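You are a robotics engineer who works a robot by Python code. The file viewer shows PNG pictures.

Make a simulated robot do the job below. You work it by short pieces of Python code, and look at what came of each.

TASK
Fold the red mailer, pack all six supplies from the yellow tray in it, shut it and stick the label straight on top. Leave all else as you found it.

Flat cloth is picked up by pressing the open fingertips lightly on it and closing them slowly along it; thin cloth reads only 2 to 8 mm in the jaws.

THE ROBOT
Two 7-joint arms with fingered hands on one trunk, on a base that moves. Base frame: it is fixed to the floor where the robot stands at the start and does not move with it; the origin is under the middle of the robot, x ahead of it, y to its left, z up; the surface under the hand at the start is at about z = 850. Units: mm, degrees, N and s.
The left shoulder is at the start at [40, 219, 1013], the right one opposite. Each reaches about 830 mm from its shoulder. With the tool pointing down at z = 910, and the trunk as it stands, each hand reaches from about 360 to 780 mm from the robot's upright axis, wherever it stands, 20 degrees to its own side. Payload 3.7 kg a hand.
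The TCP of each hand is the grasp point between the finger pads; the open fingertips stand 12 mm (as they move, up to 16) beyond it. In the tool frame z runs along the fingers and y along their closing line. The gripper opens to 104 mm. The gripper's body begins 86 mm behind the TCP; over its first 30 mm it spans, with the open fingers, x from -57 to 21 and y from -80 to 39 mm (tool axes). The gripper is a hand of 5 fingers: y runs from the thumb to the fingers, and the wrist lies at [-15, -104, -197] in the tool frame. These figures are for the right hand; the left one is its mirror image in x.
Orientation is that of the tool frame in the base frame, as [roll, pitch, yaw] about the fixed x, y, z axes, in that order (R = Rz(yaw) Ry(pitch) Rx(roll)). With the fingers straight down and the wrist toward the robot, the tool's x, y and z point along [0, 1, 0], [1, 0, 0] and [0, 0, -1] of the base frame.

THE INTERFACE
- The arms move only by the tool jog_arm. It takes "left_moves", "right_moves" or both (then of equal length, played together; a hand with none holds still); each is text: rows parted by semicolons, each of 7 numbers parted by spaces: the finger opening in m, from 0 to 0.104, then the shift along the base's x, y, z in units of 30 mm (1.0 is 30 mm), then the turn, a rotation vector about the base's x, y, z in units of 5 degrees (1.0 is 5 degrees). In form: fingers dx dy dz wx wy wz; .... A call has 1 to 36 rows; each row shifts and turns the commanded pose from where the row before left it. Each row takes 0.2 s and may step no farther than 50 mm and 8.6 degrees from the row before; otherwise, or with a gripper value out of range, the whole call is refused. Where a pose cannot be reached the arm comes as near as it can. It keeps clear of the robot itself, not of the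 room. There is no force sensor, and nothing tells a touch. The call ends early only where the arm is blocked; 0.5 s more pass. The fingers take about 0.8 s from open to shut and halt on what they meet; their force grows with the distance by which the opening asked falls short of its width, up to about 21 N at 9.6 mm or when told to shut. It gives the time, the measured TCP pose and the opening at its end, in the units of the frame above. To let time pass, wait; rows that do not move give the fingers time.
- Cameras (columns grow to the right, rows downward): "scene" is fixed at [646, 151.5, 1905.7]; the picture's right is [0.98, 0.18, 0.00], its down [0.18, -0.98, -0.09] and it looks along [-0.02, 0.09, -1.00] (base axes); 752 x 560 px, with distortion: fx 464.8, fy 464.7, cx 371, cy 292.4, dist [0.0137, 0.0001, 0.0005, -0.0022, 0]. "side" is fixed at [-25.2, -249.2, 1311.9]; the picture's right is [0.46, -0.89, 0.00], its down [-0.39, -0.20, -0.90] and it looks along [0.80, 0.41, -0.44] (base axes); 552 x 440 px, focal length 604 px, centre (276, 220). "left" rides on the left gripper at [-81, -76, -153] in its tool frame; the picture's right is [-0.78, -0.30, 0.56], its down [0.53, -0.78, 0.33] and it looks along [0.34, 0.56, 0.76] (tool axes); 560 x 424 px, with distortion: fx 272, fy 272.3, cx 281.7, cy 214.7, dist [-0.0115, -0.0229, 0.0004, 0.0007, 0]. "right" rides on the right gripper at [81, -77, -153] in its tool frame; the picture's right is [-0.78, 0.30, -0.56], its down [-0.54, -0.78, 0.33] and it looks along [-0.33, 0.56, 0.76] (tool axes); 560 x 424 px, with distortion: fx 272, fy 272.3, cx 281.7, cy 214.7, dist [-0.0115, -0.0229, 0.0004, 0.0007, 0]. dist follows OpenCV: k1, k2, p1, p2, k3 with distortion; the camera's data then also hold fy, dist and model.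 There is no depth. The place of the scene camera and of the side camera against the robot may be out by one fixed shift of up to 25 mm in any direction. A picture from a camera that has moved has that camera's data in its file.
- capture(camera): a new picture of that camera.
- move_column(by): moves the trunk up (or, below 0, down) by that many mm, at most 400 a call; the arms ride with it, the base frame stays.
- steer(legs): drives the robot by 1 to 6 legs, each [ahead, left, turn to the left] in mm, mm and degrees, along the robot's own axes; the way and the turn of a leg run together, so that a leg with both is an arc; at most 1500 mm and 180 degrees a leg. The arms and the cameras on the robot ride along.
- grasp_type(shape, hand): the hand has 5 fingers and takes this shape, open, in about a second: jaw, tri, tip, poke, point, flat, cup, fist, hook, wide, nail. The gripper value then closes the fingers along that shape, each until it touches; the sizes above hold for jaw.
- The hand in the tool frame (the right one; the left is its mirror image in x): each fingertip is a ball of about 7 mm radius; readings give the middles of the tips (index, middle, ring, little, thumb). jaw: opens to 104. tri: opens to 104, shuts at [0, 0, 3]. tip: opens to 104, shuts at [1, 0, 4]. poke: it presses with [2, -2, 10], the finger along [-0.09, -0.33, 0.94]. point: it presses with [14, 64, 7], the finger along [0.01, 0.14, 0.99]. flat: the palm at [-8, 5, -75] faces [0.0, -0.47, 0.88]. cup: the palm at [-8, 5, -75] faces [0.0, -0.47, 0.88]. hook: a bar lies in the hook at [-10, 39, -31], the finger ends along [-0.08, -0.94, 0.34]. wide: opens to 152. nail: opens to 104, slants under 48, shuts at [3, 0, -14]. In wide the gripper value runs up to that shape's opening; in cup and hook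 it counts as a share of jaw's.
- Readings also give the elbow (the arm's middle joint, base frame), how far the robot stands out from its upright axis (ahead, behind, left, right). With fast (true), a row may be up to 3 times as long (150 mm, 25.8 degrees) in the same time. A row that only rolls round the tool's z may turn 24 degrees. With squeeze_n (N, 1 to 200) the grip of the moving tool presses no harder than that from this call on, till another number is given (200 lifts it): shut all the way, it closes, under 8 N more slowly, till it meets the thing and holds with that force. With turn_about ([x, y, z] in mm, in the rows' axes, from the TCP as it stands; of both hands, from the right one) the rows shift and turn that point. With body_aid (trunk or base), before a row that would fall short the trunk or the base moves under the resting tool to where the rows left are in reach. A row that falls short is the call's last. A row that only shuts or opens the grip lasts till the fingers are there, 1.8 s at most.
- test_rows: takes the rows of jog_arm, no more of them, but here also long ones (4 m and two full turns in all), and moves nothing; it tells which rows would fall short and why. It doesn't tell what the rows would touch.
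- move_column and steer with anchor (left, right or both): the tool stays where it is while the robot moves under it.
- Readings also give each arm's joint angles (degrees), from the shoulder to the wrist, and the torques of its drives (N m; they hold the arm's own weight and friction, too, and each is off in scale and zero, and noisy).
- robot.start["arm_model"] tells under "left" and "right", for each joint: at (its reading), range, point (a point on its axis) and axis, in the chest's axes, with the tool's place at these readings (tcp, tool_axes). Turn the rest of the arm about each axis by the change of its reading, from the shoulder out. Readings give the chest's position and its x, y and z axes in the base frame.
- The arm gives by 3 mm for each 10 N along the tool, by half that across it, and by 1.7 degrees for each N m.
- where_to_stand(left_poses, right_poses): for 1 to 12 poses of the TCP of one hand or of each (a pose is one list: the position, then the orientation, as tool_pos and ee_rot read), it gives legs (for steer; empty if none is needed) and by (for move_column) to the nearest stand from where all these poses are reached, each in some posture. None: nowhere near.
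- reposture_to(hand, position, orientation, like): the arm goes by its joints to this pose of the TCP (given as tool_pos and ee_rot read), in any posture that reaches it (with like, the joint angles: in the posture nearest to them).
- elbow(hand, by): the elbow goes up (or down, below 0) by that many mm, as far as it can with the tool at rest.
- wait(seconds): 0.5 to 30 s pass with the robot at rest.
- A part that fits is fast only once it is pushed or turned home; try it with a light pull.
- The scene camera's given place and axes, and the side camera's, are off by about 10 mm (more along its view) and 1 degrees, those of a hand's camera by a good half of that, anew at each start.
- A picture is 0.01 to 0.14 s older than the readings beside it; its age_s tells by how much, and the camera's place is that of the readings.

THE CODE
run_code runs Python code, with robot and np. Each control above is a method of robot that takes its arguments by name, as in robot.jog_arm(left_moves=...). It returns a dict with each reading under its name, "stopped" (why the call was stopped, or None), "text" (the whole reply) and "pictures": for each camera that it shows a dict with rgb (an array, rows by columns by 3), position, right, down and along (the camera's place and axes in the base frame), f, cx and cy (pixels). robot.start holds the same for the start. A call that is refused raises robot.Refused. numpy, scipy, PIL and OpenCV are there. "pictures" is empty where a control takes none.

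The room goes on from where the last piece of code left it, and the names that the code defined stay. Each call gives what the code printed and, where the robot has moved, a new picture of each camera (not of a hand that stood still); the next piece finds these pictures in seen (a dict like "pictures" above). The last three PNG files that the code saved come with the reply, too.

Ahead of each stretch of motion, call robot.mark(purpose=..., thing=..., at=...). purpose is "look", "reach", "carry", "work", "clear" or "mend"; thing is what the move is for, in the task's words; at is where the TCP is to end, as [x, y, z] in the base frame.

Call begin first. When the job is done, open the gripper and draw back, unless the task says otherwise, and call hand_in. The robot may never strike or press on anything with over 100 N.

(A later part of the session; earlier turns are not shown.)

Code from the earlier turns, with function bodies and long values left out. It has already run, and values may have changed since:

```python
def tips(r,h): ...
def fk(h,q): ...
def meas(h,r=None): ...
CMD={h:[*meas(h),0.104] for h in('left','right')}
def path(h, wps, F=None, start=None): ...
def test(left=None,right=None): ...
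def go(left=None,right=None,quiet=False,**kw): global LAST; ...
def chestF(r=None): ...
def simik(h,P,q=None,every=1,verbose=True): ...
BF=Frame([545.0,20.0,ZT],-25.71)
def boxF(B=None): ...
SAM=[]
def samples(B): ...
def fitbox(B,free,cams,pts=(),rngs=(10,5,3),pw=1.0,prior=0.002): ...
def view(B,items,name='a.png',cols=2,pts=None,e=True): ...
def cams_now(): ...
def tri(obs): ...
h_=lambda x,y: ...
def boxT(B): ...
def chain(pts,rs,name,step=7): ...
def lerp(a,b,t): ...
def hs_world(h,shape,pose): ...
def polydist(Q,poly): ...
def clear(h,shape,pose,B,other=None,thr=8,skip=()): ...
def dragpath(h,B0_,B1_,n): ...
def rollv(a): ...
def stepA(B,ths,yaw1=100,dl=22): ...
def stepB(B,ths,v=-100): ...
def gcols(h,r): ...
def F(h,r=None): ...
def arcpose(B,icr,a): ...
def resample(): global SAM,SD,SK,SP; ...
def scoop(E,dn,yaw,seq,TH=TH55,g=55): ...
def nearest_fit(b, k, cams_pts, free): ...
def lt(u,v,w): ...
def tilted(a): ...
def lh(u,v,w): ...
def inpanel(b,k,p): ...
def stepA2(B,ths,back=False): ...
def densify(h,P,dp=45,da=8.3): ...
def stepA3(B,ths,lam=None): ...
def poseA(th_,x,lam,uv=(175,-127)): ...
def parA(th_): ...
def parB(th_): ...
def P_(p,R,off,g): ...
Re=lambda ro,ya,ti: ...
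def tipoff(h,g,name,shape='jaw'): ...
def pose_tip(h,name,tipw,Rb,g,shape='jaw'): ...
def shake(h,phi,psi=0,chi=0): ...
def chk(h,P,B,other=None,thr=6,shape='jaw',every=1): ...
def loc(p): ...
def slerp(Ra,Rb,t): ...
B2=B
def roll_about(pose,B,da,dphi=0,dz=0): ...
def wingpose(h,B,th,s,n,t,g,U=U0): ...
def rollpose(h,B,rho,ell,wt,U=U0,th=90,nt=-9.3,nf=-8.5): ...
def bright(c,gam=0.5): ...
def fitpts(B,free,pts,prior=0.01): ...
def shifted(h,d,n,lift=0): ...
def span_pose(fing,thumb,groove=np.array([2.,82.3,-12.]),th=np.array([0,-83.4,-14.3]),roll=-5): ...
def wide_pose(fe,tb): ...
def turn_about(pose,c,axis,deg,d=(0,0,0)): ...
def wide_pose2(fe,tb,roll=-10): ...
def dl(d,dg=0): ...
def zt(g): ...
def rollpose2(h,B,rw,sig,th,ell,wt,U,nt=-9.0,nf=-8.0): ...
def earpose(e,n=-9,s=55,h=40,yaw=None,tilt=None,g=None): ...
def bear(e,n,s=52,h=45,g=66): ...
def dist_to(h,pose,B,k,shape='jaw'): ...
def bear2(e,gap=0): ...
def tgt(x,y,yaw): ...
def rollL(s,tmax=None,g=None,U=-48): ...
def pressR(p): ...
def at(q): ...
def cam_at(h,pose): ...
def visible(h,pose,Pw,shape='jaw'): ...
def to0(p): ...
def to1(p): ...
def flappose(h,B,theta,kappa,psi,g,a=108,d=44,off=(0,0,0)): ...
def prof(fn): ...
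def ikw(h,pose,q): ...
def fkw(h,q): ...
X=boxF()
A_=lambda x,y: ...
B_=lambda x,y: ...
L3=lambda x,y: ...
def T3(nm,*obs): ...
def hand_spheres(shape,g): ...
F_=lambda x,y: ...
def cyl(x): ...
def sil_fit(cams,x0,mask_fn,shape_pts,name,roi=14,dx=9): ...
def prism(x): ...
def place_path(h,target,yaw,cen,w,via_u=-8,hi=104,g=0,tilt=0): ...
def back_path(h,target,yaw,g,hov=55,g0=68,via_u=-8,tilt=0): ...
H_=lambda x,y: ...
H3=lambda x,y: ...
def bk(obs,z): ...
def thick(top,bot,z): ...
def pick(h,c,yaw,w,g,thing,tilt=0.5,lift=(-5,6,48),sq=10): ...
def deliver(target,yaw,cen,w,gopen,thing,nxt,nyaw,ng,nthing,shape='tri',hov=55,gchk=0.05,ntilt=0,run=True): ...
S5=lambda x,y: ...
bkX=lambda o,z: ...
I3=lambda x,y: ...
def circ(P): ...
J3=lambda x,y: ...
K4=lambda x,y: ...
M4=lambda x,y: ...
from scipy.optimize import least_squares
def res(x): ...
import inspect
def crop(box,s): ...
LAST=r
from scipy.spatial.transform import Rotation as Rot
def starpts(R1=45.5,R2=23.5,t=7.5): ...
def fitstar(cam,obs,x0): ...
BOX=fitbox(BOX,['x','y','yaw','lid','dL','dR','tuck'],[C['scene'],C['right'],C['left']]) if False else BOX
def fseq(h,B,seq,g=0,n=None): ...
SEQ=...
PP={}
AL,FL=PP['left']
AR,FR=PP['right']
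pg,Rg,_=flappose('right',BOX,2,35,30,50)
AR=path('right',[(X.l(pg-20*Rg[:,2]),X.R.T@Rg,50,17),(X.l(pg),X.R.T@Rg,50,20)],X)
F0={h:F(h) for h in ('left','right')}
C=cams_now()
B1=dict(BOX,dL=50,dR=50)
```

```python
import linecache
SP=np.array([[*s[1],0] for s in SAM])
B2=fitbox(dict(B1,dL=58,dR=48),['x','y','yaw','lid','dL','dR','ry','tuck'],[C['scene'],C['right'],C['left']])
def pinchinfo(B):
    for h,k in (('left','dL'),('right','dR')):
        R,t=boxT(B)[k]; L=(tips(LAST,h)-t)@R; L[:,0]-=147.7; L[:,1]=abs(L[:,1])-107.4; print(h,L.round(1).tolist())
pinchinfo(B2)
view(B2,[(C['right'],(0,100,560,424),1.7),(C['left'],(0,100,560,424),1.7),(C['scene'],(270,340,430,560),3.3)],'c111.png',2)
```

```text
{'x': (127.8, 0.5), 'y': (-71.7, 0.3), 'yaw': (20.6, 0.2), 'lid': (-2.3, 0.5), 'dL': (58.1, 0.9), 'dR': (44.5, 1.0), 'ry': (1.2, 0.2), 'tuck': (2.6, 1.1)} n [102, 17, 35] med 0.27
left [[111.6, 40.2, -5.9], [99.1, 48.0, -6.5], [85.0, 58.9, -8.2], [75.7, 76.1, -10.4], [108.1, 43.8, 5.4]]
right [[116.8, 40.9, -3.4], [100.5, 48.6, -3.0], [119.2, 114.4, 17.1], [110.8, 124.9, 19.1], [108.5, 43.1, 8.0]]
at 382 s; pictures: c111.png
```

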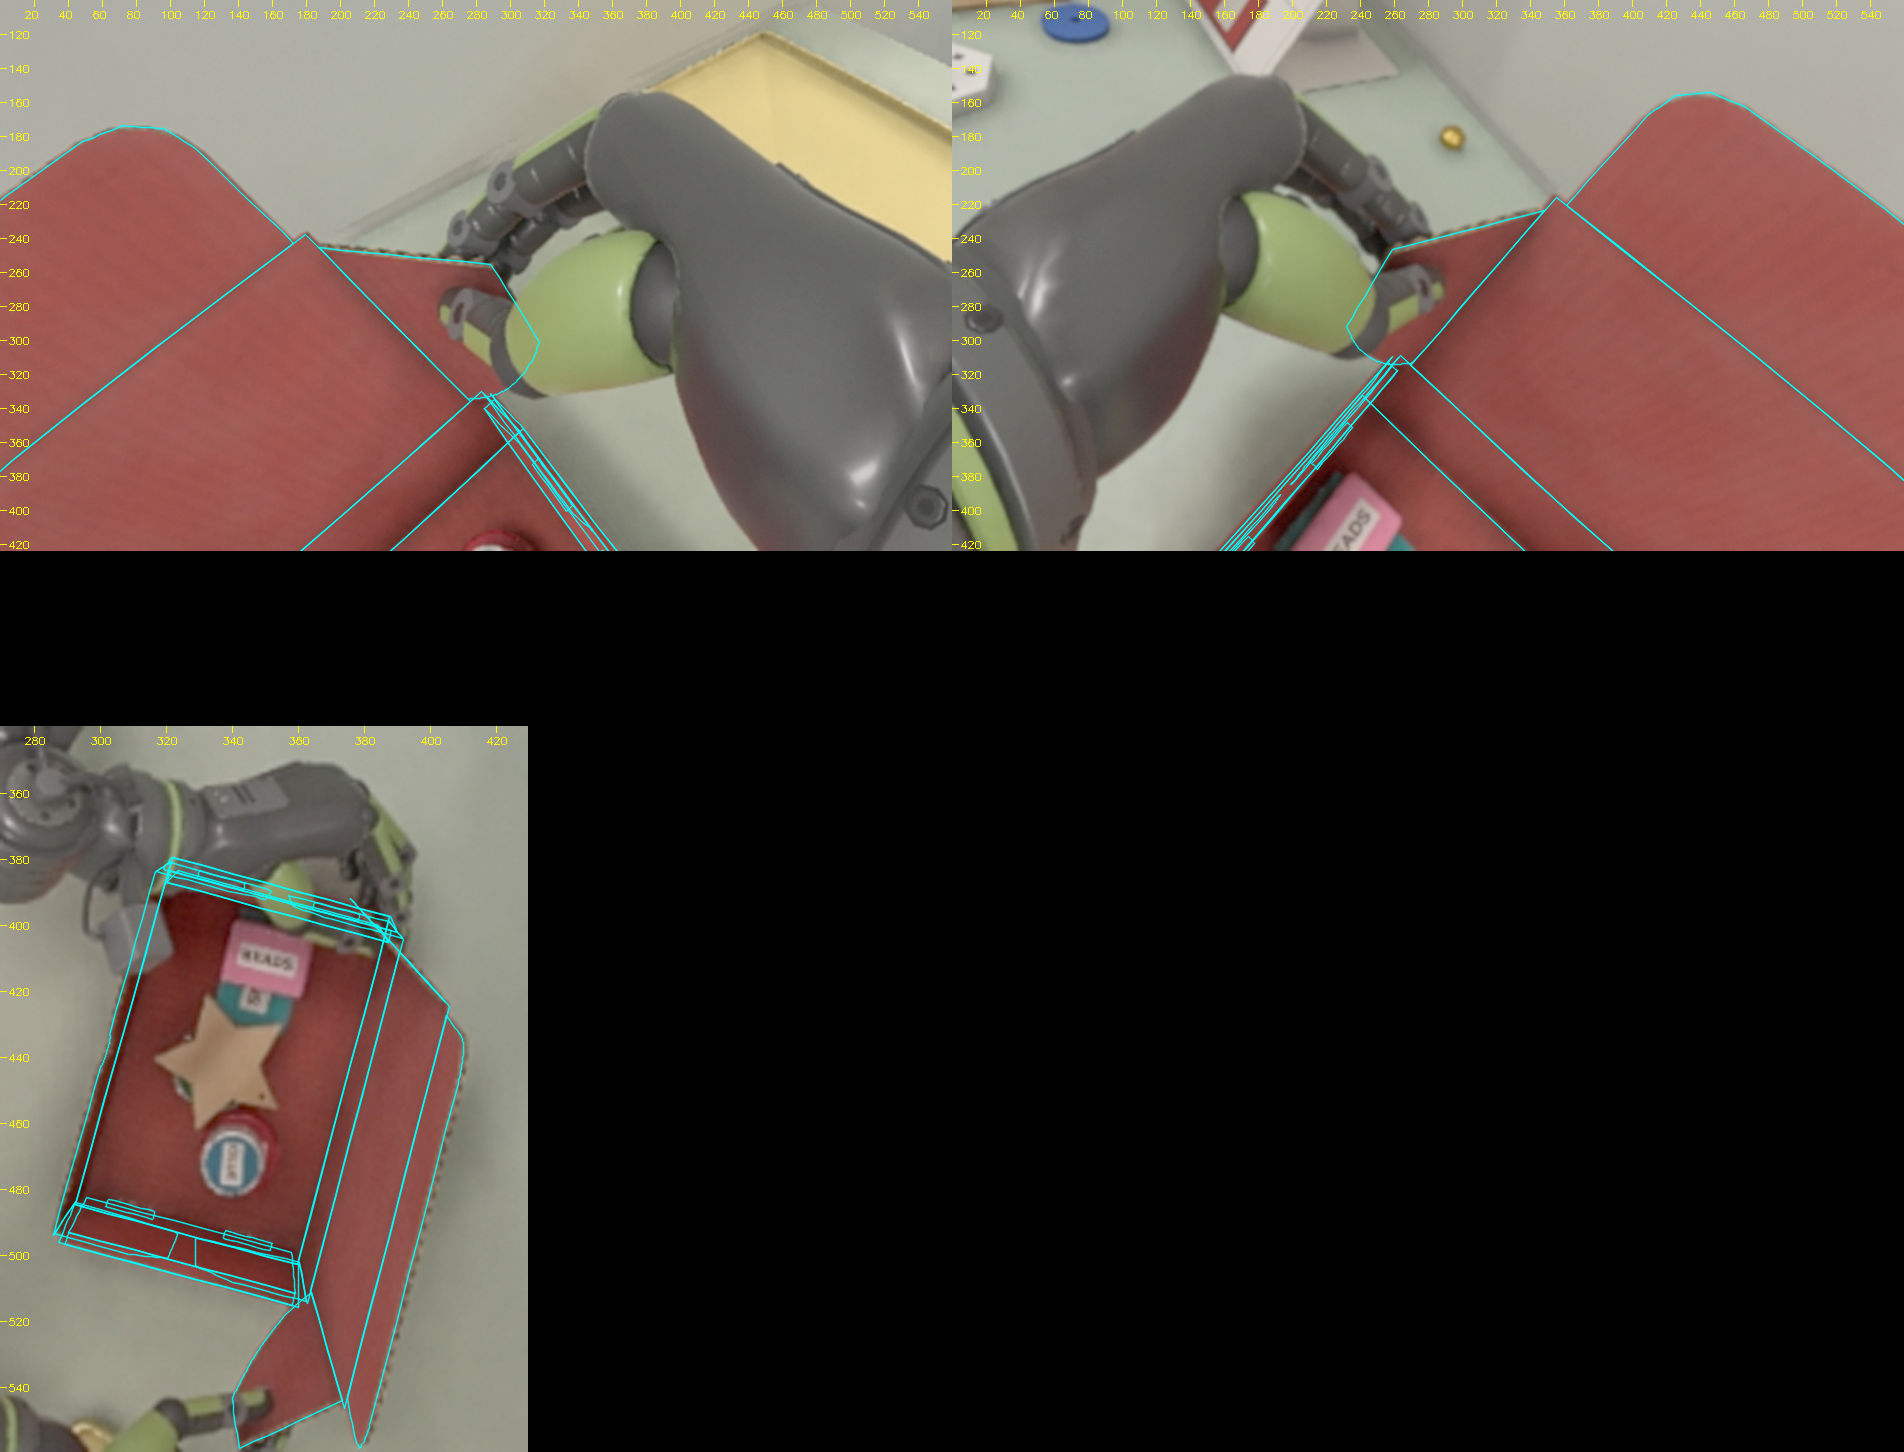

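```python
BOX=dict(B2,ry=0,lid=-3.3,x=128.6,y=-71.5); X=boxF()
def pmid(h):
    t=np.array(LAST[h+'_fingertips']); return (t[4]+(t[0]+t[1])/2)/2
def fpose(h,B,th,ka,ps,li,ff,dn,a=108,d=43.5,pm=None):
    sg=1 if h=='left' else -1; b2=dict(B,lid=li)
    p,R,_=flappose(h,b2,th,ka,ps,0,a=a,d=d)
    pm=pmid(h) if pm is None else pm
    return (p-R@np.array([0,pm[1],0])+X.R@np.array([0,-sg*ff,-dn]),R,0.0)
def fmove(h,B,s0,s1,n,**k):
    s0=np.array(s0,float);s1=np.array(s1,float)
    p0,R0_,_=fpose(h,B,*s0,**k); dp=CMD[h][0]-p0; dR=Rot.from_matrix(CMD[h][1]@R0_.T).as_rotvec()
    print(h,'offset',(X.R.T@dp).round(1),np.degrees(dR).round(1),pmid(h))
    out=[]
    for i in range(1,n+1):
        t=i/n; p,R,g=fpose(h,B,*(s0+(s1-s0)*t),**k)
        out.append((p+dp*(1-t),Rot.from_rotvec(dR*(1-t)).as_matrix()@R,0.0))
    return out
PL=fmove('left',BOX,(58,-3,30,-3.3,2,1),(101,-28,32,-1,4,1.5),6)
PR=fmove('right',BOX,(46,9,30,-3.3,3,1),(103,-28,32,-1,6,1.5),6)
print([X.l(p[0]).round(1).tolist() for p in PL],[X.l(p[0]).round(1).tolist() for p in PR])
if 'every row' in test(left=PL,right=PR):
    robot.mark(purpose='work',thing='dust flaps of the red mailer',at=[float(v) for v in PR[-1][0]])
    go(left=PL,right=PR)
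    print({h:F(h)-F0[h] for h in F0},BF.l(LAST['left_elbow']),BF.l(LAST['right_elbow']))
    C=cams_now()
    B2=fitbox(dict(BOX,dL=102,dR=100,lid=-1),['x','y','yaw','lid','dL','dR','ry','tuck'],[C['scene'],C['right'],C['left']])
    pinchinfo(B2)
    view(B2,[(C['right'],(0,100,560,424),1.7),(C['left'],(0,100,560,424),1.7),(C['scene'],(250,340,430,560),3.3)],'c112.png',2)
```

```text
left offset [ 2.4 -1.2 -0.6] [ 2.7 -4.4 -1. ] [ 0.42 -5.5   1.82]
right offset [ 0.5  1.8 -0.4] [ 1.4 -0.6 -0.3] [-0.2  -2.28  3.  ]
[[58.8, 128.4, 183.3], [55.3, 123.3, 183.2], [52.4, 117.9, 183.0], [50.2, 112.4, 182.7], [48.6, 106.8, 182.3], [47.7, 101.2, 181.8]] [[59.1, -130.3, 183.6], [54.5, -123.8, 183.7], [51.0, -116.8, 183.7], [48.6, -109.5, 183.5], [47.4, -102.1, 183.1], [47.3, -94.6, 182.6]]
6 rows: every row is in reach
left fingertips at the last pose, as now bent (base frame): [[691.0, -4.0, 1033.0], [682.0, -5.0, 1022.0], [669.0, -5.0, 1010.0], [651.0, 0.0, 1003.0], [684.0, -15.0, 1034.0]]
right fingertips at the last pose, as now bent (base frame): [[675.0, -204.0, 1039.0], [667.0, -200.0, 1023.0], [600.0, -206.0, 1050.0], [589.0, -204.0, 1043.0], [669.0, -191.0, 1035.0]]
t 383.6
left tcp [134.6  45.8 181.2] err [-3.   5.8 -0.6] [1.  0.4 1.5] g 3.1 q [  37.    8.  -48.  117.  -21. -116.  139.]
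right tcp [ 209.1 -152.2  183.5] err [ 2.9 -8.8  0.9] [-1.1 -0.3 -1.2] g 1.4 q [  56.   30.  -67.  123.    8. -117.  166.]
{'left': array([  8. , -13. ,  -1.2]), 'right': array([-7.4, 14.7, -1.4])} [-182.55  109.22  128.1 ] [  64.5  -443.53  217.  ]
{'x': (125.9, 0.5), 'y': (-74.7, 0.3), 'yaw': (21.4, 0.2), 'lid': (-0.6, 0.4), 'dL': (101.7, 1.3), 'dR': (98.6, 5.1), 'ry': (2.1, 0.1), 'tuck': (3.0, 1.1)} n [162, 21, 34] med 0.32
left [[111.0, 39.1, -10.0], [96.9, 46.0, -12.6], [83.3, 56.0, -13.0], [75.4, 74.8, -17.6], [108.8, 47.8, 1.7]]
right [[115.2, 40.8, -5.0], [98.3, 47.5, -5.8], [118.6, 115.3, -21.9], [110.6, 126.1, -22.6], [110.8, 49.0, 7.6]]
at 384 s; pictures: scene, right, left, side, c112.png
```

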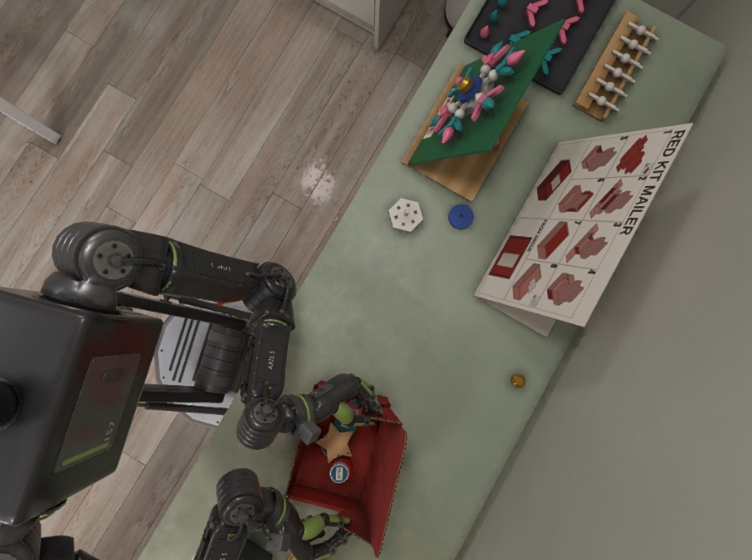

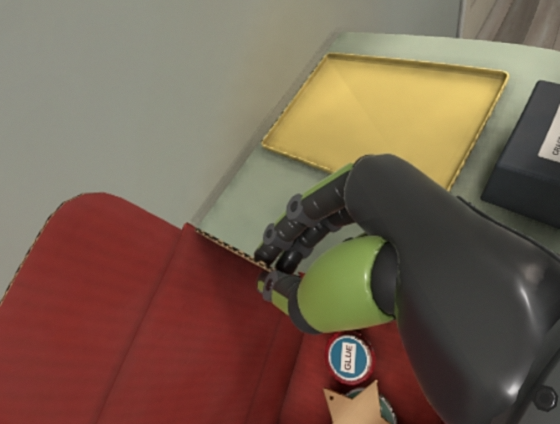

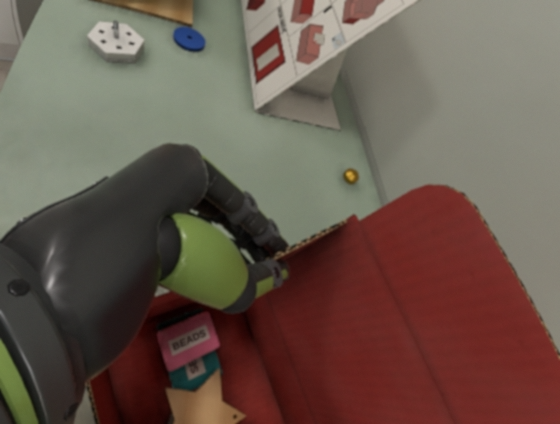

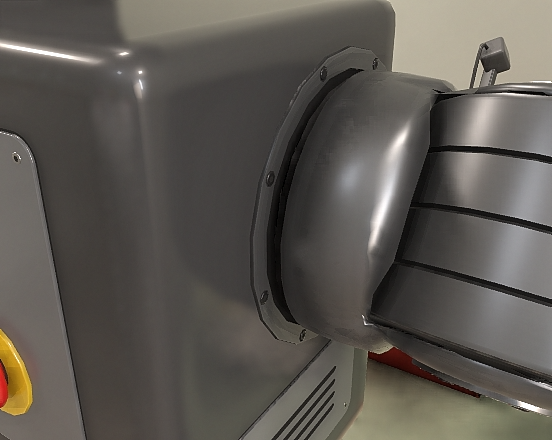

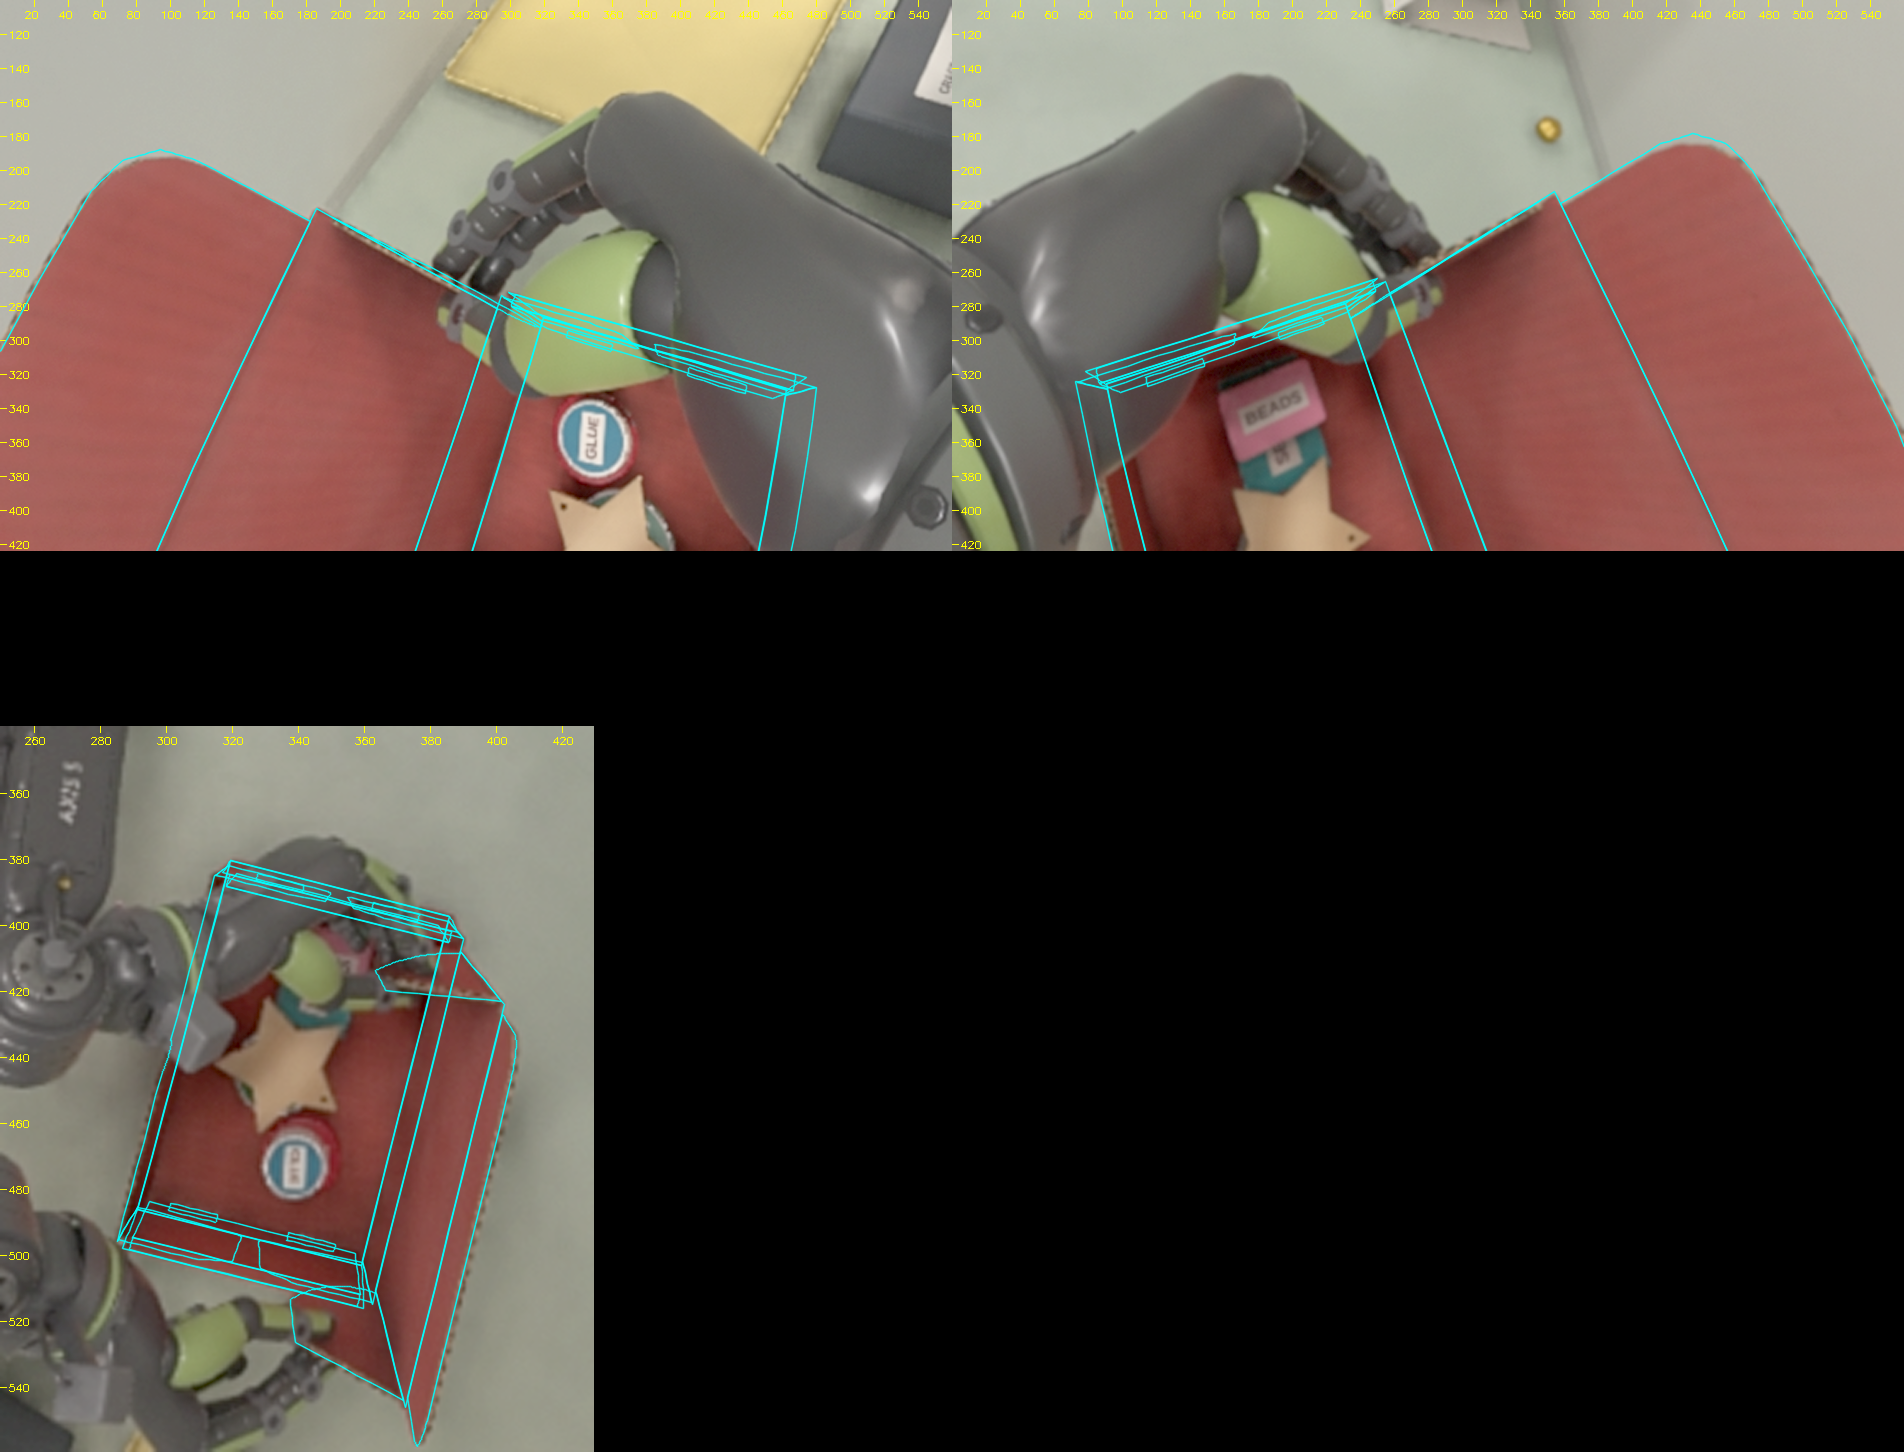

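```python
B3=fitbox(dict(B2,ry=0,dL=98,dR=99,bw=84),['x','y','yaw','lid','bw','fw','dL','tuck'],[C['scene'],C['right'],C['left']])
pinchinfo(B3)
for li in (42,46,50):
  for ps in (50,60,70):
    for ka in (-28,):
        b=dict(B3,lid=li,dL=99,dR=99)
        p=fpose('left',b,99,ka,ps,li,0,0); p=(p[0],p[1],0.004)
        c=clear('left','jaw',p,b,thr=14); c.pop('dL',None)
        tm=[t for t in range(0,120,5) if clear('left','jaw',p,dict(b,tuck=t),thr=2).get('tuck')]
        pr=fpose('right',b,99,ka,ps,li,0,0); c2=clear('right','tri',(pr[0],pr[1],0.004),b,thr=14,other=('left','jaw',p)); c2.pop('dR',None)
        print(li,ps,c,'tuck hits from',tm[:1],c2)
print(robot.start['arm_model']['left']['range'],robot.start['arm_model']['right']['range'])
```

```text
{'x': (127.9, 0.7), 'y': (-74.4, 0.3), 'yaw': (21.6, 0.1), 'lid': (-8.1, 1.5), 'bw': (86.3, 1.1), 'fw': (84.1, 1.7), 'dL': (97.7, 1.0), 'tuck': (19.8, 0.4)} n [172, 24, 32] med 0.44
left [[104.3, 47.5, -8.5], [89.5, 53.3, -10.5], [75.1, 62.1, -10.1], [65.5, 80.3, -13.3], [101.5, 55.3, 3.8]]
right [[108.1, 49.9, -6.5], [90.7, 55.1, -7.1], [104.7, 124.3, -23.7], [95.7, 134.4, -24.3], [103.2, 57.7, 6.1]]
42 50 {'eFL': (9, 'littip'), 'oL': (7, 'littip'), 'sL': (6, 'littip'), 'iL': (9, 'littip')} tuck hits from [85] {}
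42 60 {'eFL': (12, 'littip'), 'oL': (10, 'littip'), 'sL': (9, 'littip'), 'iL': (11, 'littip')} tuck hits from [75] {}
42 70 {'sL': (13, 'littip')} tuck hits from [60] {}
46 50 {'eFL': (1, 'littip'), 'oL': (-1, 'littip'), 'sL': (-2, 'littip'), 'iL': (2, 'littip')} tuck hits from [85] {'fw': (11, 'lit2'), 'eFR': (10, 'lit1'), 'oR': (6, 'lit1'), 'sR': (5, 'lit1'), 'iR': (8, 'lit2')}
46 60 {'eFL': (4, 'littip'), 'oL': (2, 'littip'), 'sL': (0, 'littip'), 'iL': (3, 'littip')} tuck hits from [75] {'oR': (14, 'lit1'), 'sR': (13, 'lit1')}
46 70 {'eFL': (7, 'littip'), 'oL': (5, 'littip'), 'sL': (4, 'littip'), 'iL': (6, 'littip')} tuck hits from [60] {}
50 50 {'eFL': (-5, 'littip'), 'oL': (-7, 'littip'), 'sL': (-6, 'littip'), 'iL': (-1, 'littip')} tuck hits from [85] {'fw': (0, 'lit2'), 'eFR': (0, 'lit2'), 'oR': (-3, 'lit2'), 'sR': (-5, 'lit2'), 'iR': (-2, 'lit2')}
50 60 {'eFL': (-5, 'littip'), 'oL': (-7, 'littip'), 'sL': (-7, 'littip'), 'iL': (-1, 'littip')} tuck hits from [75] {'fw': (6, 'lit2'), 'eFR': (8, 'lit1'), 'oR': (3, 'lit1'), 'sR': (3, 'lit1'), 'iR': (7, 'lit2')}
50 70 {'eFL': (-2, 'littip'), 'oL': (-4, 'littip'), 'sL': (-5, 'littip'), 'iL': (-1, 'littip')} tuck hits from [60] {'oR': (12, 'lit1'), 'sR': (12, 'lit1')}
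[[-66.0, 170.0], [-23.0, 147.0], [-147.0, 147.0], [2.0, 144.0], [-164.0, 164.0], [-115.0, 115.0], [-172.0, 172.0]] [[-66.0, 170.0], [-23.0, 147.0], [-147.0, 147.0], [2.0, 144.0], [-164.0, 164.0], [-115.0, 115.0], [-172.0, 172.0]]
at 384 s; pictures: none, as the robot has not moved
```

```python
BOX=dict(B2,ry=0,lid=-2.2,x=127.0,y=-74.4,yaw=21.4,dL=98,dR=99); X=boxF()
pinchinfo(BOX)
for ps in (55,62,70):
    PL=fmove('left',BOX,(98,-26,32,-2.2,6.5,0),(101,-28,ps,43,7,2.5),10)
    PR=fmove('right',BOX,(99,-26,32,-2.2,9,0),(101,-28,ps,43,9,2.5),10)
    t=test(left=PL,right=PR)
    simik('left',PL,every=3); simik('right',PR,every=3)
```

```text
left [[108.5, 37.1, -7.2], [94.4, 44.3, -9.3], [80.9, 54.4, -9.1], [73.2, 73.5, -12.5], [106.3, 45.2, 5.1]]
right [[112.6, 38.4, -4.8], [95.8, 45.2, -5.7], [116.7, 112.7, -22.3], [108.6, 123.6, -23.1], [108.3, 46.7, 7.7]]
left offset [ 1.8  1.7 -2.3] [-1.  -1.3  0.6] [ 1.82 -5.53  2.53]
right offset [-0.7  1.6 -2.3] [ 0.7 -1.5 -3.2] [-0.13 -2.4   3.33]
10 rows: every row is in reach
left fingertips at the last pose, as now bent (base frame): [[618.0, -2.0, 979.0], [615.0, -3.0, 963.0], [608.0, -5.0, 948.0], [592.0, -3.0, 936.0], [610.0, -15.0, 976.0]]
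right fingertips at the last pose, as now bent (base frame): [[604.0, -199.0, 985.0], [602.0, -198.0, 966.0], [530.0, -206.0, 967.0], [522.0, -205.0, 956.0], [598.0, -185.0, 979.0]]
0 [130.  36. 179.] [ 18. -11. -32. 119. -44. -98. 116.] 0.0 0.0 [-230.  -14.   82.] [-33. -65. 294.]
3 [107.  26. 166.] [  9.  -8. -37. 123. -49. -91. 123.] 0.0 0.0 [-278.  -17.   65.] [-68. -78. 260.]
6 [ 87.  17. 148.] [ -0.  -6. -39. 125. -55. -80. 132.] 0.0 0.0 [-331.  -21.   56.] [-97. -88. 220.]
9 [ 73.  10. 126.] [-10.  -5. -38. 123. -64. -65. 142.] 0.0 0.0 [-382.  -35.   58.] [-120.  -94.  174.]
0 [ 198. -147.  180.] [  52.   29.  -66.  124.    3. -115.  165.] 0.2 0.1 [  57. -446.  202.] [   8. -173.  295.]
3 [ 176. -156.  167.] [  7.  -4. -28. 130. -41. -87. 117.] 0.0 0.0 [-168. -347.   59.] [ -24. -191.  261.]
6 [ 156. -163.  149.] [ -4.  -1. -28. 132. -45. -74. 125.] 0.0 0.0 [-217. -382.   53.] [ -51. -208.  221.]
9 [ 142. -169.  126.] [-15.  -2. -25. 130. -50. -56. 132.] 0.0 0.0 [-274. -400.   59.] [ -70. -224.  175.]
left offset [ 1.8  1.7 -2.3] [-1.  -1.3  0.6] [ 1.82 -5.53  2.53]
right offset [-0.7  1.6 -2.3] [ 0.7 -1.5 -3.2] [-0.13 -2.4   3.33]
10 rows: every row is in reach
left fingertips at the last pose, as now bent (base frame): [[619.0, -2.0, 978.0], [613.0, -3.0, 963.0], [605.0, -5.0, 949.0], [587.0, -3.0, 939.0], [611.0, -15.0, 977.0]]
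right fingertips at the last pose, as now bent (base frame): [[605.0, -199.0, 984.0], [601.0, -197.0, 966.0], [529.0, -207.0, 975.0], [520.0, -205.0, 966.0], [598.0, -185.0, 980.0]]
0 [130.  36. 179.] [ 18. -11. -32. 119. -43. -99. 116.] 0.0 0.0 [-228.  -15.   83.] [-32. -64. 296.]
3 [107.  26. 166.] [ 11.  -9. -36. 123. -47. -94. 121.] 0.0 0.0 [-269.  -20.   68.] [-64. -75. 270.]
6 [ 87.  17. 148.] [  2.  -7. -38. 126. -51. -85. 127.] 0.0 0.0 [-316.  -22.   58.] [-91. -83. 238.]
9 [ 73.  10. 126.] [ -6.  -5. -38. 126. -55. -74. 135.] 0.0 0.0 [-363.  -29.   56.] [-115.  -87.  200.]
0 [ 198. -147.  180.] [  55.   30.  -68.  124.    7. -115.  168.] 0.1 0.0 [  64. -448.  213.] [  10. -172.  297.]
3 [ 176. -156.  167.] [  8.  -5. -27. 130. -40. -91. 115.] 0.0 0.0 [-162. -338.   61.] [ -19. -190.  271.]
6 [ 156. -163.  149.] [ -1.  -2. -28. 133. -41. -81. 121.] 0.0 0.0 [-202. -372.   53.] [ -44. -208.  239.]
9 [ 142. -169.  127.] [-10.  -1. -26. 133. -42. -68. 126.] 0.0 0.0 [-247. -399.   55.] [ -62. -225.  201.]
left offset [ 1.8  1.7 -2.3] [-1.  -1.3  0.6] [ 1.82 -5.53  2.53]
right offset [-0.7  1.6 -2.3] [ 0.7 -1.5 -3.2] [-0.13 -2.4   3.33]
10 rows: every row is in reach
left fingertips at the last pose, as now bent (base frame): [[619.0, -3.0, 977.0], [612.0, -3.0, 963.0], [602.0, -5.0, 951.0], [583.0, -2.0, 943.0], [611.0, -15.0, 977.0]]
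right fingertips at the last pose, as now bent (base frame): [[606.0, -199.0, 983.0], [599.0, -197.0, 966.0], [530.0, -208.0, 984.0], [520.0, -206.0, 976.0], [599.0, -185.0, 980.0]]
0 [130.  36. 179.] [  19.  -12.  -32.  119.  -43. -100.  115.] 0.0 0.0 [-225.  -16.   84.] [-31. -63. 299.]
3 [107.  26. 166.] [ 12. -11. -34. 123. -45. -97. 118.] 0.0 0.0 [-259.  -23.   72.] [-59. -71. 281.]
6 [ 87.  17. 148.] [  5.  -9. -36. 126. -47. -92. 123.] 0.0 0.0 [-297.  -27.   62.] [-84. -77. 257.]
9 [ 73.  10. 126.] [ -2.  -6. -37. 128. -47. -85. 127.] 0.0 0.0 [-338.  -27.   56.] [-105.  -78.  229.]
0 [ 198. -147.  180.] [  55.   30.  -68.  124.    8. -115.  167.] 0.9 0.3 [  64. -448.  213.] [  11. -172.  300.]
3 [ 176. -156.  167.] [ 10.  -7. -25. 129. -38. -95. 112.] 0.0 0.0 [-155. -327.   65.] [ -13. -190.  282.]
6 [ 156. -163.  149.] [  3.  -4. -26. 133. -37. -89. 116.] 0.0 0.0 [-186. -355.   56.] [ -34. -208.  258.]
9 [ 142. -169.  127.] [ -4.  -1. -25. 135. -35. -80. 119.] 0.0 0.0 [-219. -386.   53.] [ -49. -226.  230.]
at 384 s; pictures: scene, side
```

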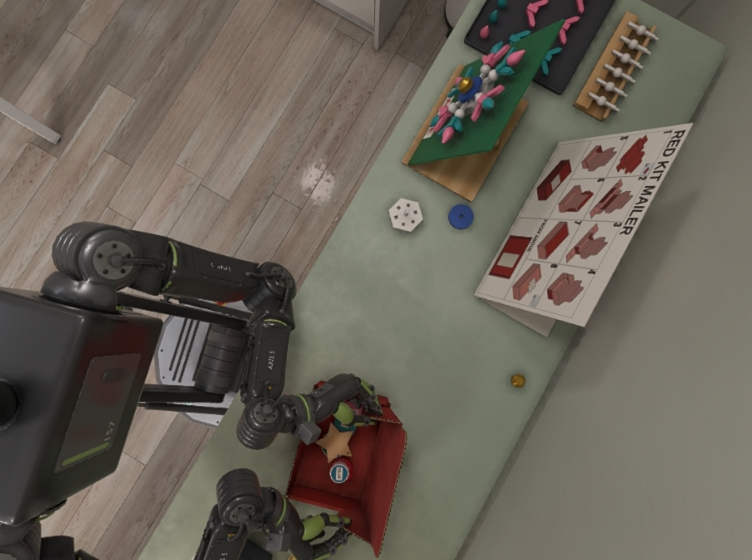

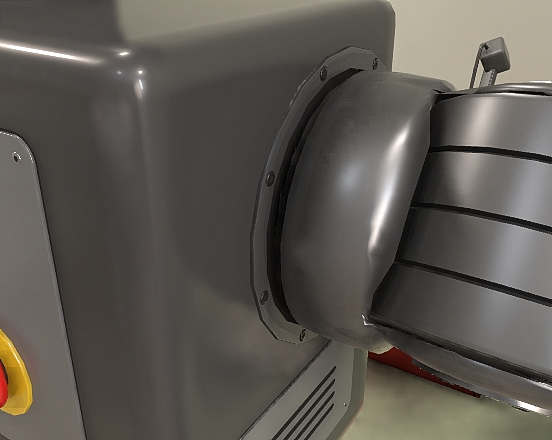

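```python
PL=fmove('left',BOX,(98,-26,32,-2.2,6.5,0),(101,-28,58,43,7,2.5),10)
PR=fmove('right',BOX,(99,-26,32,-2.2,9,0),(101,-28,58,43,9,2.5),10)
robot.mark(purpose='work',thing='lid of the red mailer',at=[float(v) for v in PR[-1][0]])
go(left=PL[:6],right=PR[:6])
print({h:F(h)-F0[h] for h in F0},BF.l(LAST['left_elbow']),BF.l(LAST['right_elbow']))
C=cams_now()
B2=fitbox(dict(BOX,dL=100,dR=100,lid=25),['x','y','yaw','lid','dL','dR','ry','tuck'],[C['scene'],C['right'],C['left']],prior=0.05)
pinchinfo(B2)
view(B2,[(C['right'],(0,100,560,424),1.7),(C['left'],(0,100,560,424),1.7),(C['scene'],(250,340,430,560),3.3)],'c113.png',2)
```

```text
left offset [ 1.8  1.7 -2.3] [-1.  -1.3  0.6] [ 1.82 -5.53  2.53]
right offset [-0.7  1.6 -2.3] [ 0.7 -1.5 -3.2] [-0.13 -2.4   3.33]
t 385.3
left tcp [ 89.2  26.1 156.7] err [-4.2  6.2  2. ] [ 1.4 -0.5  2. ] g 2.9 q [  24.   12.  -57.  124.  -38. -108.  149.]
right tcp [ 162.9 -168.1  161.9] err [ 0.7 -7.3  6.4] [-0.5 -1.2 -1.6] g 1.6 q [  39.   32.  -68.  132.  -18. -111.  167.]
{'left': array([  5.1, -14.7,  -5.7]), 'right': array([-3.4, 10.1, -5.7])} [-246.67  107.76   90.1 ] [  12.82 -477.29  160.1 ]
{'x': (122.2, 0.6), 'y': (-75.2, 0.4), 'yaw': (21.2, 0.2), 'lid': (23.6, 0.5), 'dL': (101.9, 3.6), 'dR': (100.0, 20.0), 'ry': (2.2, 0.4), 'tuck': (0.7, 1.3)} n [129, 18, 17] med 0.36
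left [[109.7, 42.6, -8.2], [95.5, 52.4, -10.7], [85.3, 65.5, -11.4], [82.4, 85.0, -15.5], [109.3, 51.5, 3.6]]
right [[114.8, 41.2, -5.3], [103.0, 49.7, -5.4], [135.3, 111.5, -25.8], [129.6, 123.8, -27.0], [113.5, 51.3, 5.8]]
at 385 s; pictures: scene, right, left, side, c113.png
```

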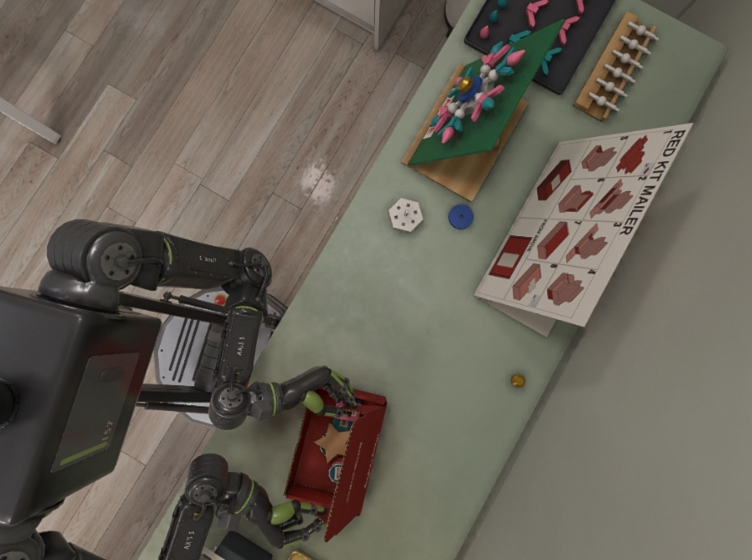

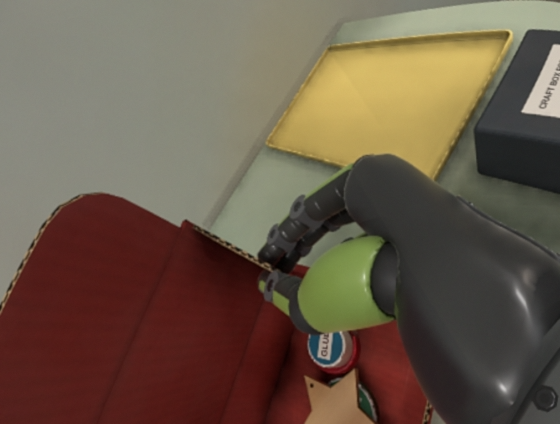

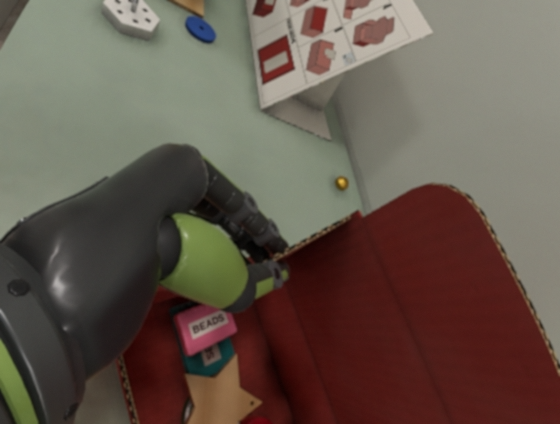

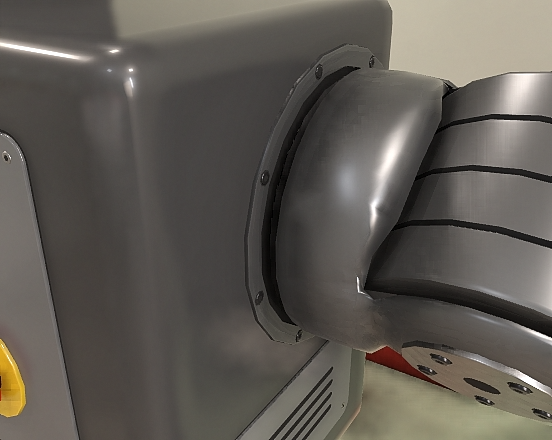

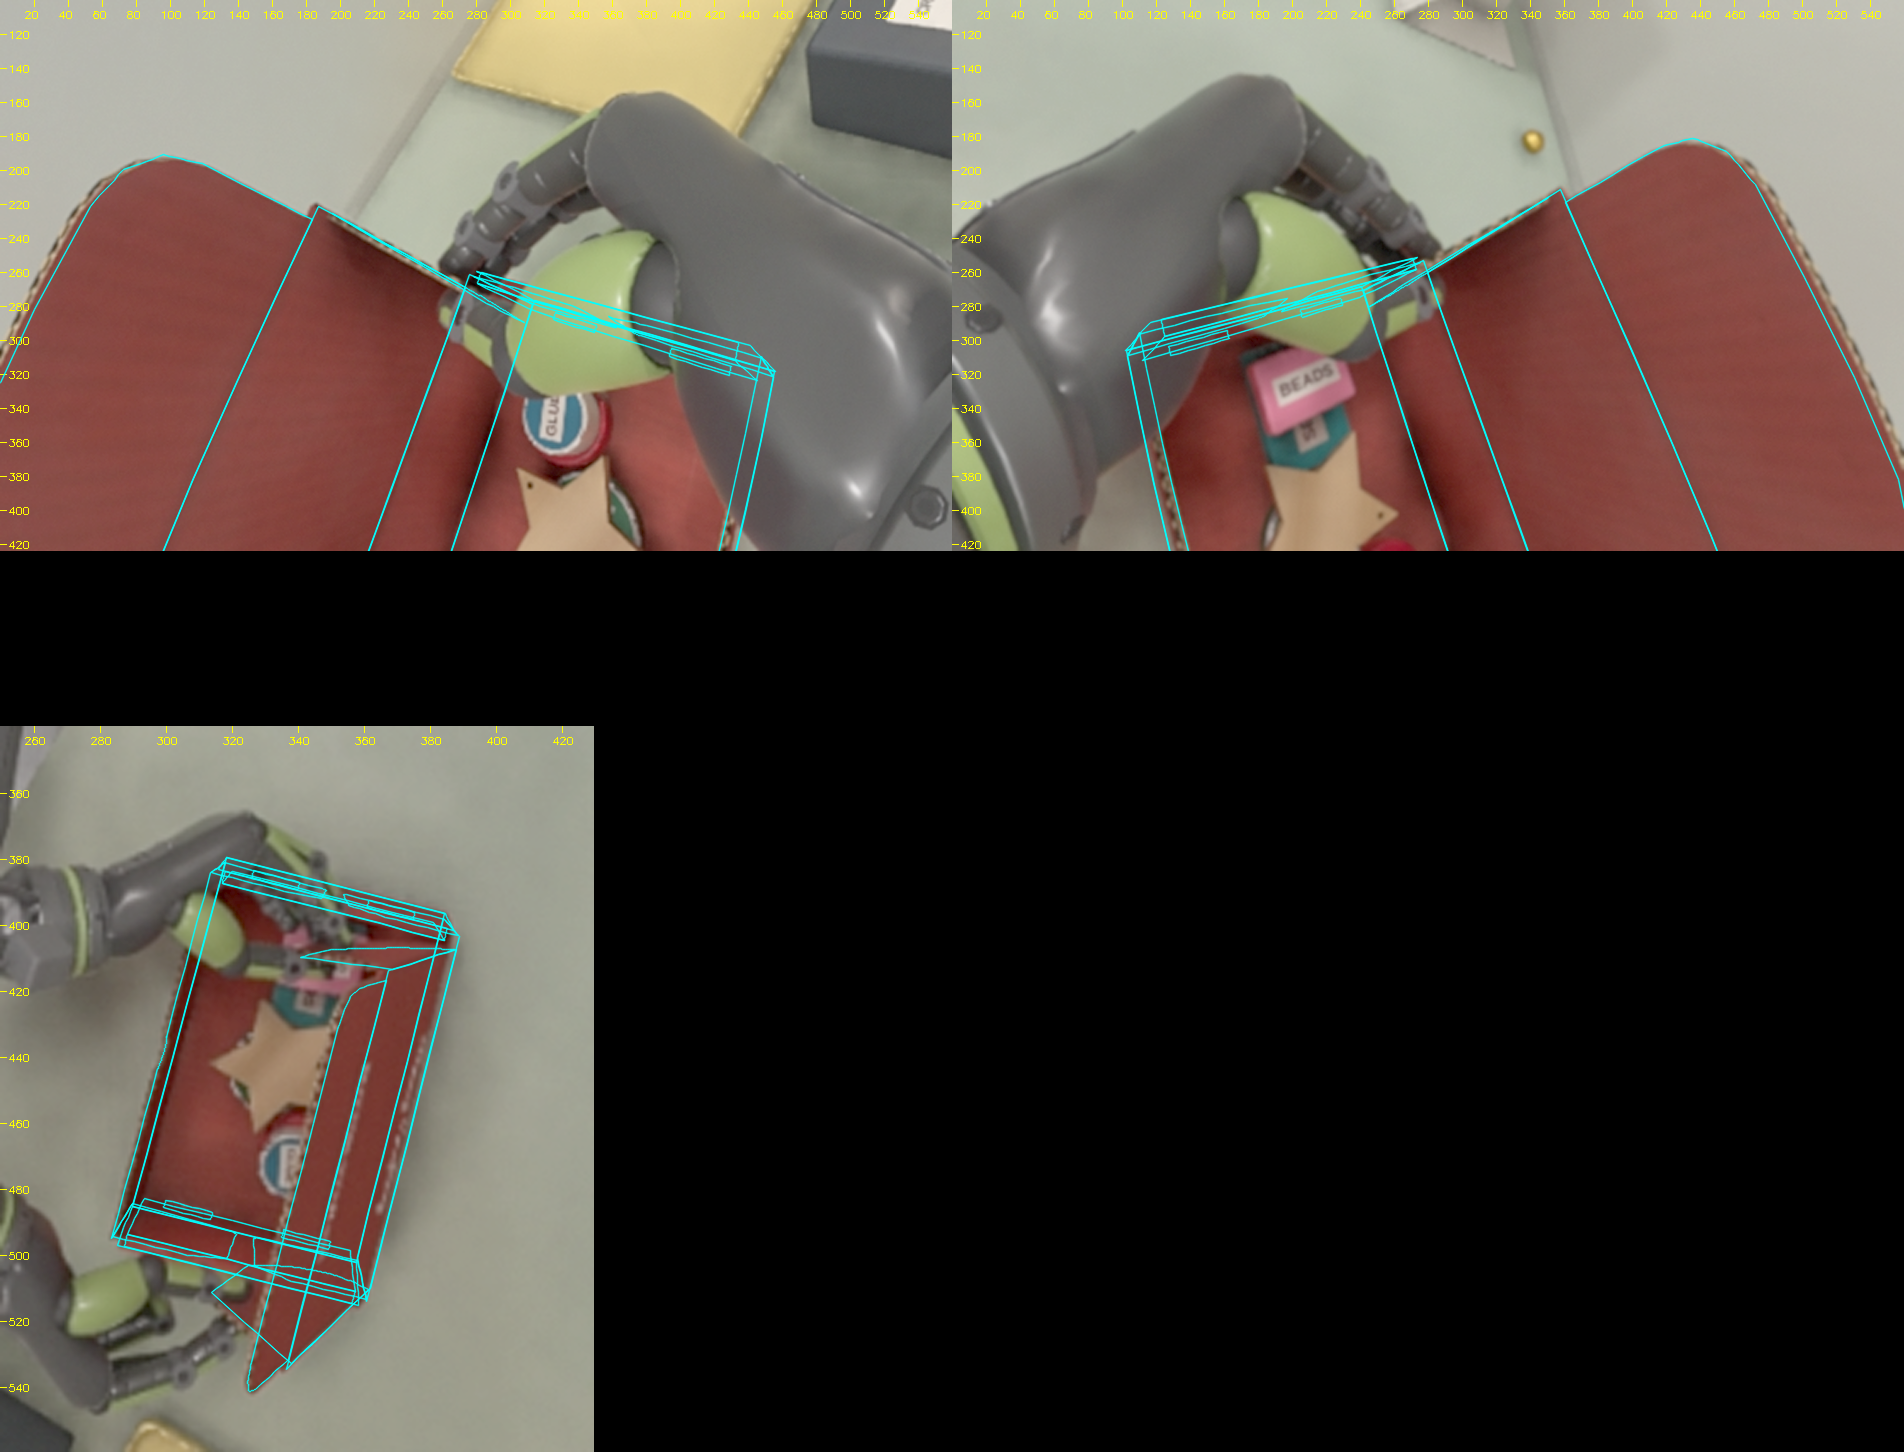

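```python
def manifold(h,pose,q0,j=6,vals=(150,160,167,171)):
    c,Rch=chestF(); out=[]
    for v in vals:
        def f(x):
            q=np.insert(x,j,v); p,R,pts=fk(h,q)[:3]
            return np.r_[p-Rch.T@(pose[0]-c),200*Rot.from_matrix(R@(Rch.T@pose[1]).T).as_rotvec()]
        s=least_squares(f,np.delete(np.array(q0,float),j)); q=np.insert(s.x,j,v); pts=fk(h,q)[2]
        print(q.round(),round(s.cost,1),BF.l(np.array(pts)[[3,5]]@Rch.T+c).round().tolist())
try:
    for i in (7,9): manifold('right',PR[i],LAST['right_joint angles'])
except Exception as e: print(e)
```

```text
[ 13.  23. -47. 131. -35. -92. 150.] 0.0 [[-101.0, -472.0, 84.0], [-55.0, -213.0, 215.0]]
[ 22.  29. -58. 131. -30. -99. 160.] 0.0 [[-53.0, -489.0, 113.0], [-55.0, -213.0, 215.0]]
[  30.   33.  -65.  131.  -26. -102.  167.] 0.0 [[-23.0, -494.0, 137.0], [-55.0, -213.0, 215.0]]
[  34.   34.  -70.  131.  -23. -104.  171.] 0.0 [[-7.0, -496.0, 151.0], [-55.0, -213.0, 215.0]]
[  2.  20. -42. 130. -43. -80. 150.] 0.0 [[-156.0, -478.0, 70.0], [-67.0, -224.0, 186.0]]
[ 12.  28. -53. 130. -39. -88. 160.] 0.0 [[-100.0, -501.0, 94.0], [-67.0, -224.0, 186.0]]
[ 20.  33. -61. 130. -35. -94. 167.] 0.0 [[-62.0, -509.0, 115.0], [-67.0, -224.0, 186.0]]
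[ 25.  35. -67. 130. -33. -96. 171.] 0.0 [[-43.0, -511.0, 129.0], [-67.0, -224.0, 186.0]]
at 385 s; pictures: none, as the robot has not moved
```

```python
robot.mark(purpose='work',thing='lid of the red mailer',at=[float(v) for v in PR[-1][0]])
go(left=PL[6:],right=PR[6:])
print({h:F(h)-F0[h] for h in F0},BF.l(LAST['left_elbow']),BF.l(LAST['right_elbow']))
C=cams_now()
B2=fitbox(dict(B2,dL=100,dR=100,lid=42),['x','y','yaw','lid','dL','dR','ry','tuck'],[C['scene'],C['right'],C['left']],prior=0.05)
pinchinfo(B2)
view(B2,[(C['right'],(0,100,560,424),1.7),(C['left'],(0,100,560,424),1.7),(C['scene'],(250,360,430,560),4)],'c114.png',2)
view(None,[(C['scene'],(250,360,430,560),5)],'c115.png',2)
```

```text
t 386.6
left tcp [ 69.  15. 127.] err [-3.5  5.2  1.3] [ 1.  -0.4  2. ] g 3.5 q [ 12.  13. -57. 123. -51. -94. 156.]
right tcp [ 142.  -176.8  131.8] err [ 0.4 -7.8  5.3] [-0.  -1.2 -1.8] g 1.2 q [ 25.  35. -68. 132. -35. -99. 172.]
{'left': array([  3.7, -13.1,  -3.2]), 'right': array([-1.9, 12.2, -6.1])} [-314.26   94.86   65.7 ] [ -35.17 -510.61  130.  ]
{'x': (124.8, 0.9), 'y': (-76.2, 0.4), 'yaw': (21.3, 0.2), 'lid': (39.7, 0.5), 'dL': (99.4, 9.5), 'dR': (96.8, 20.8), 'ry': (0.3, 0.9), 'tuck': (2.9, 0.8)} n [110, 24, 18] med 0.6
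left [[103.0, 43.8, -6.7], [91.1, 57.1, -9.1], [89.5, 73.0, -5.4], [86.3, 91.3, -10.7], [106.4, 52.4, 6.7]]
right [[110.0, 41.0, -1.8], [97.1, 52.9, -2.6], [141.9, 107.3, -20.1], [138.7, 120.5, -20.7], [111.2, 50.1, 11.1]]
at 387 s; pictures: scene, right, left, side, c114.png, c115.png
```

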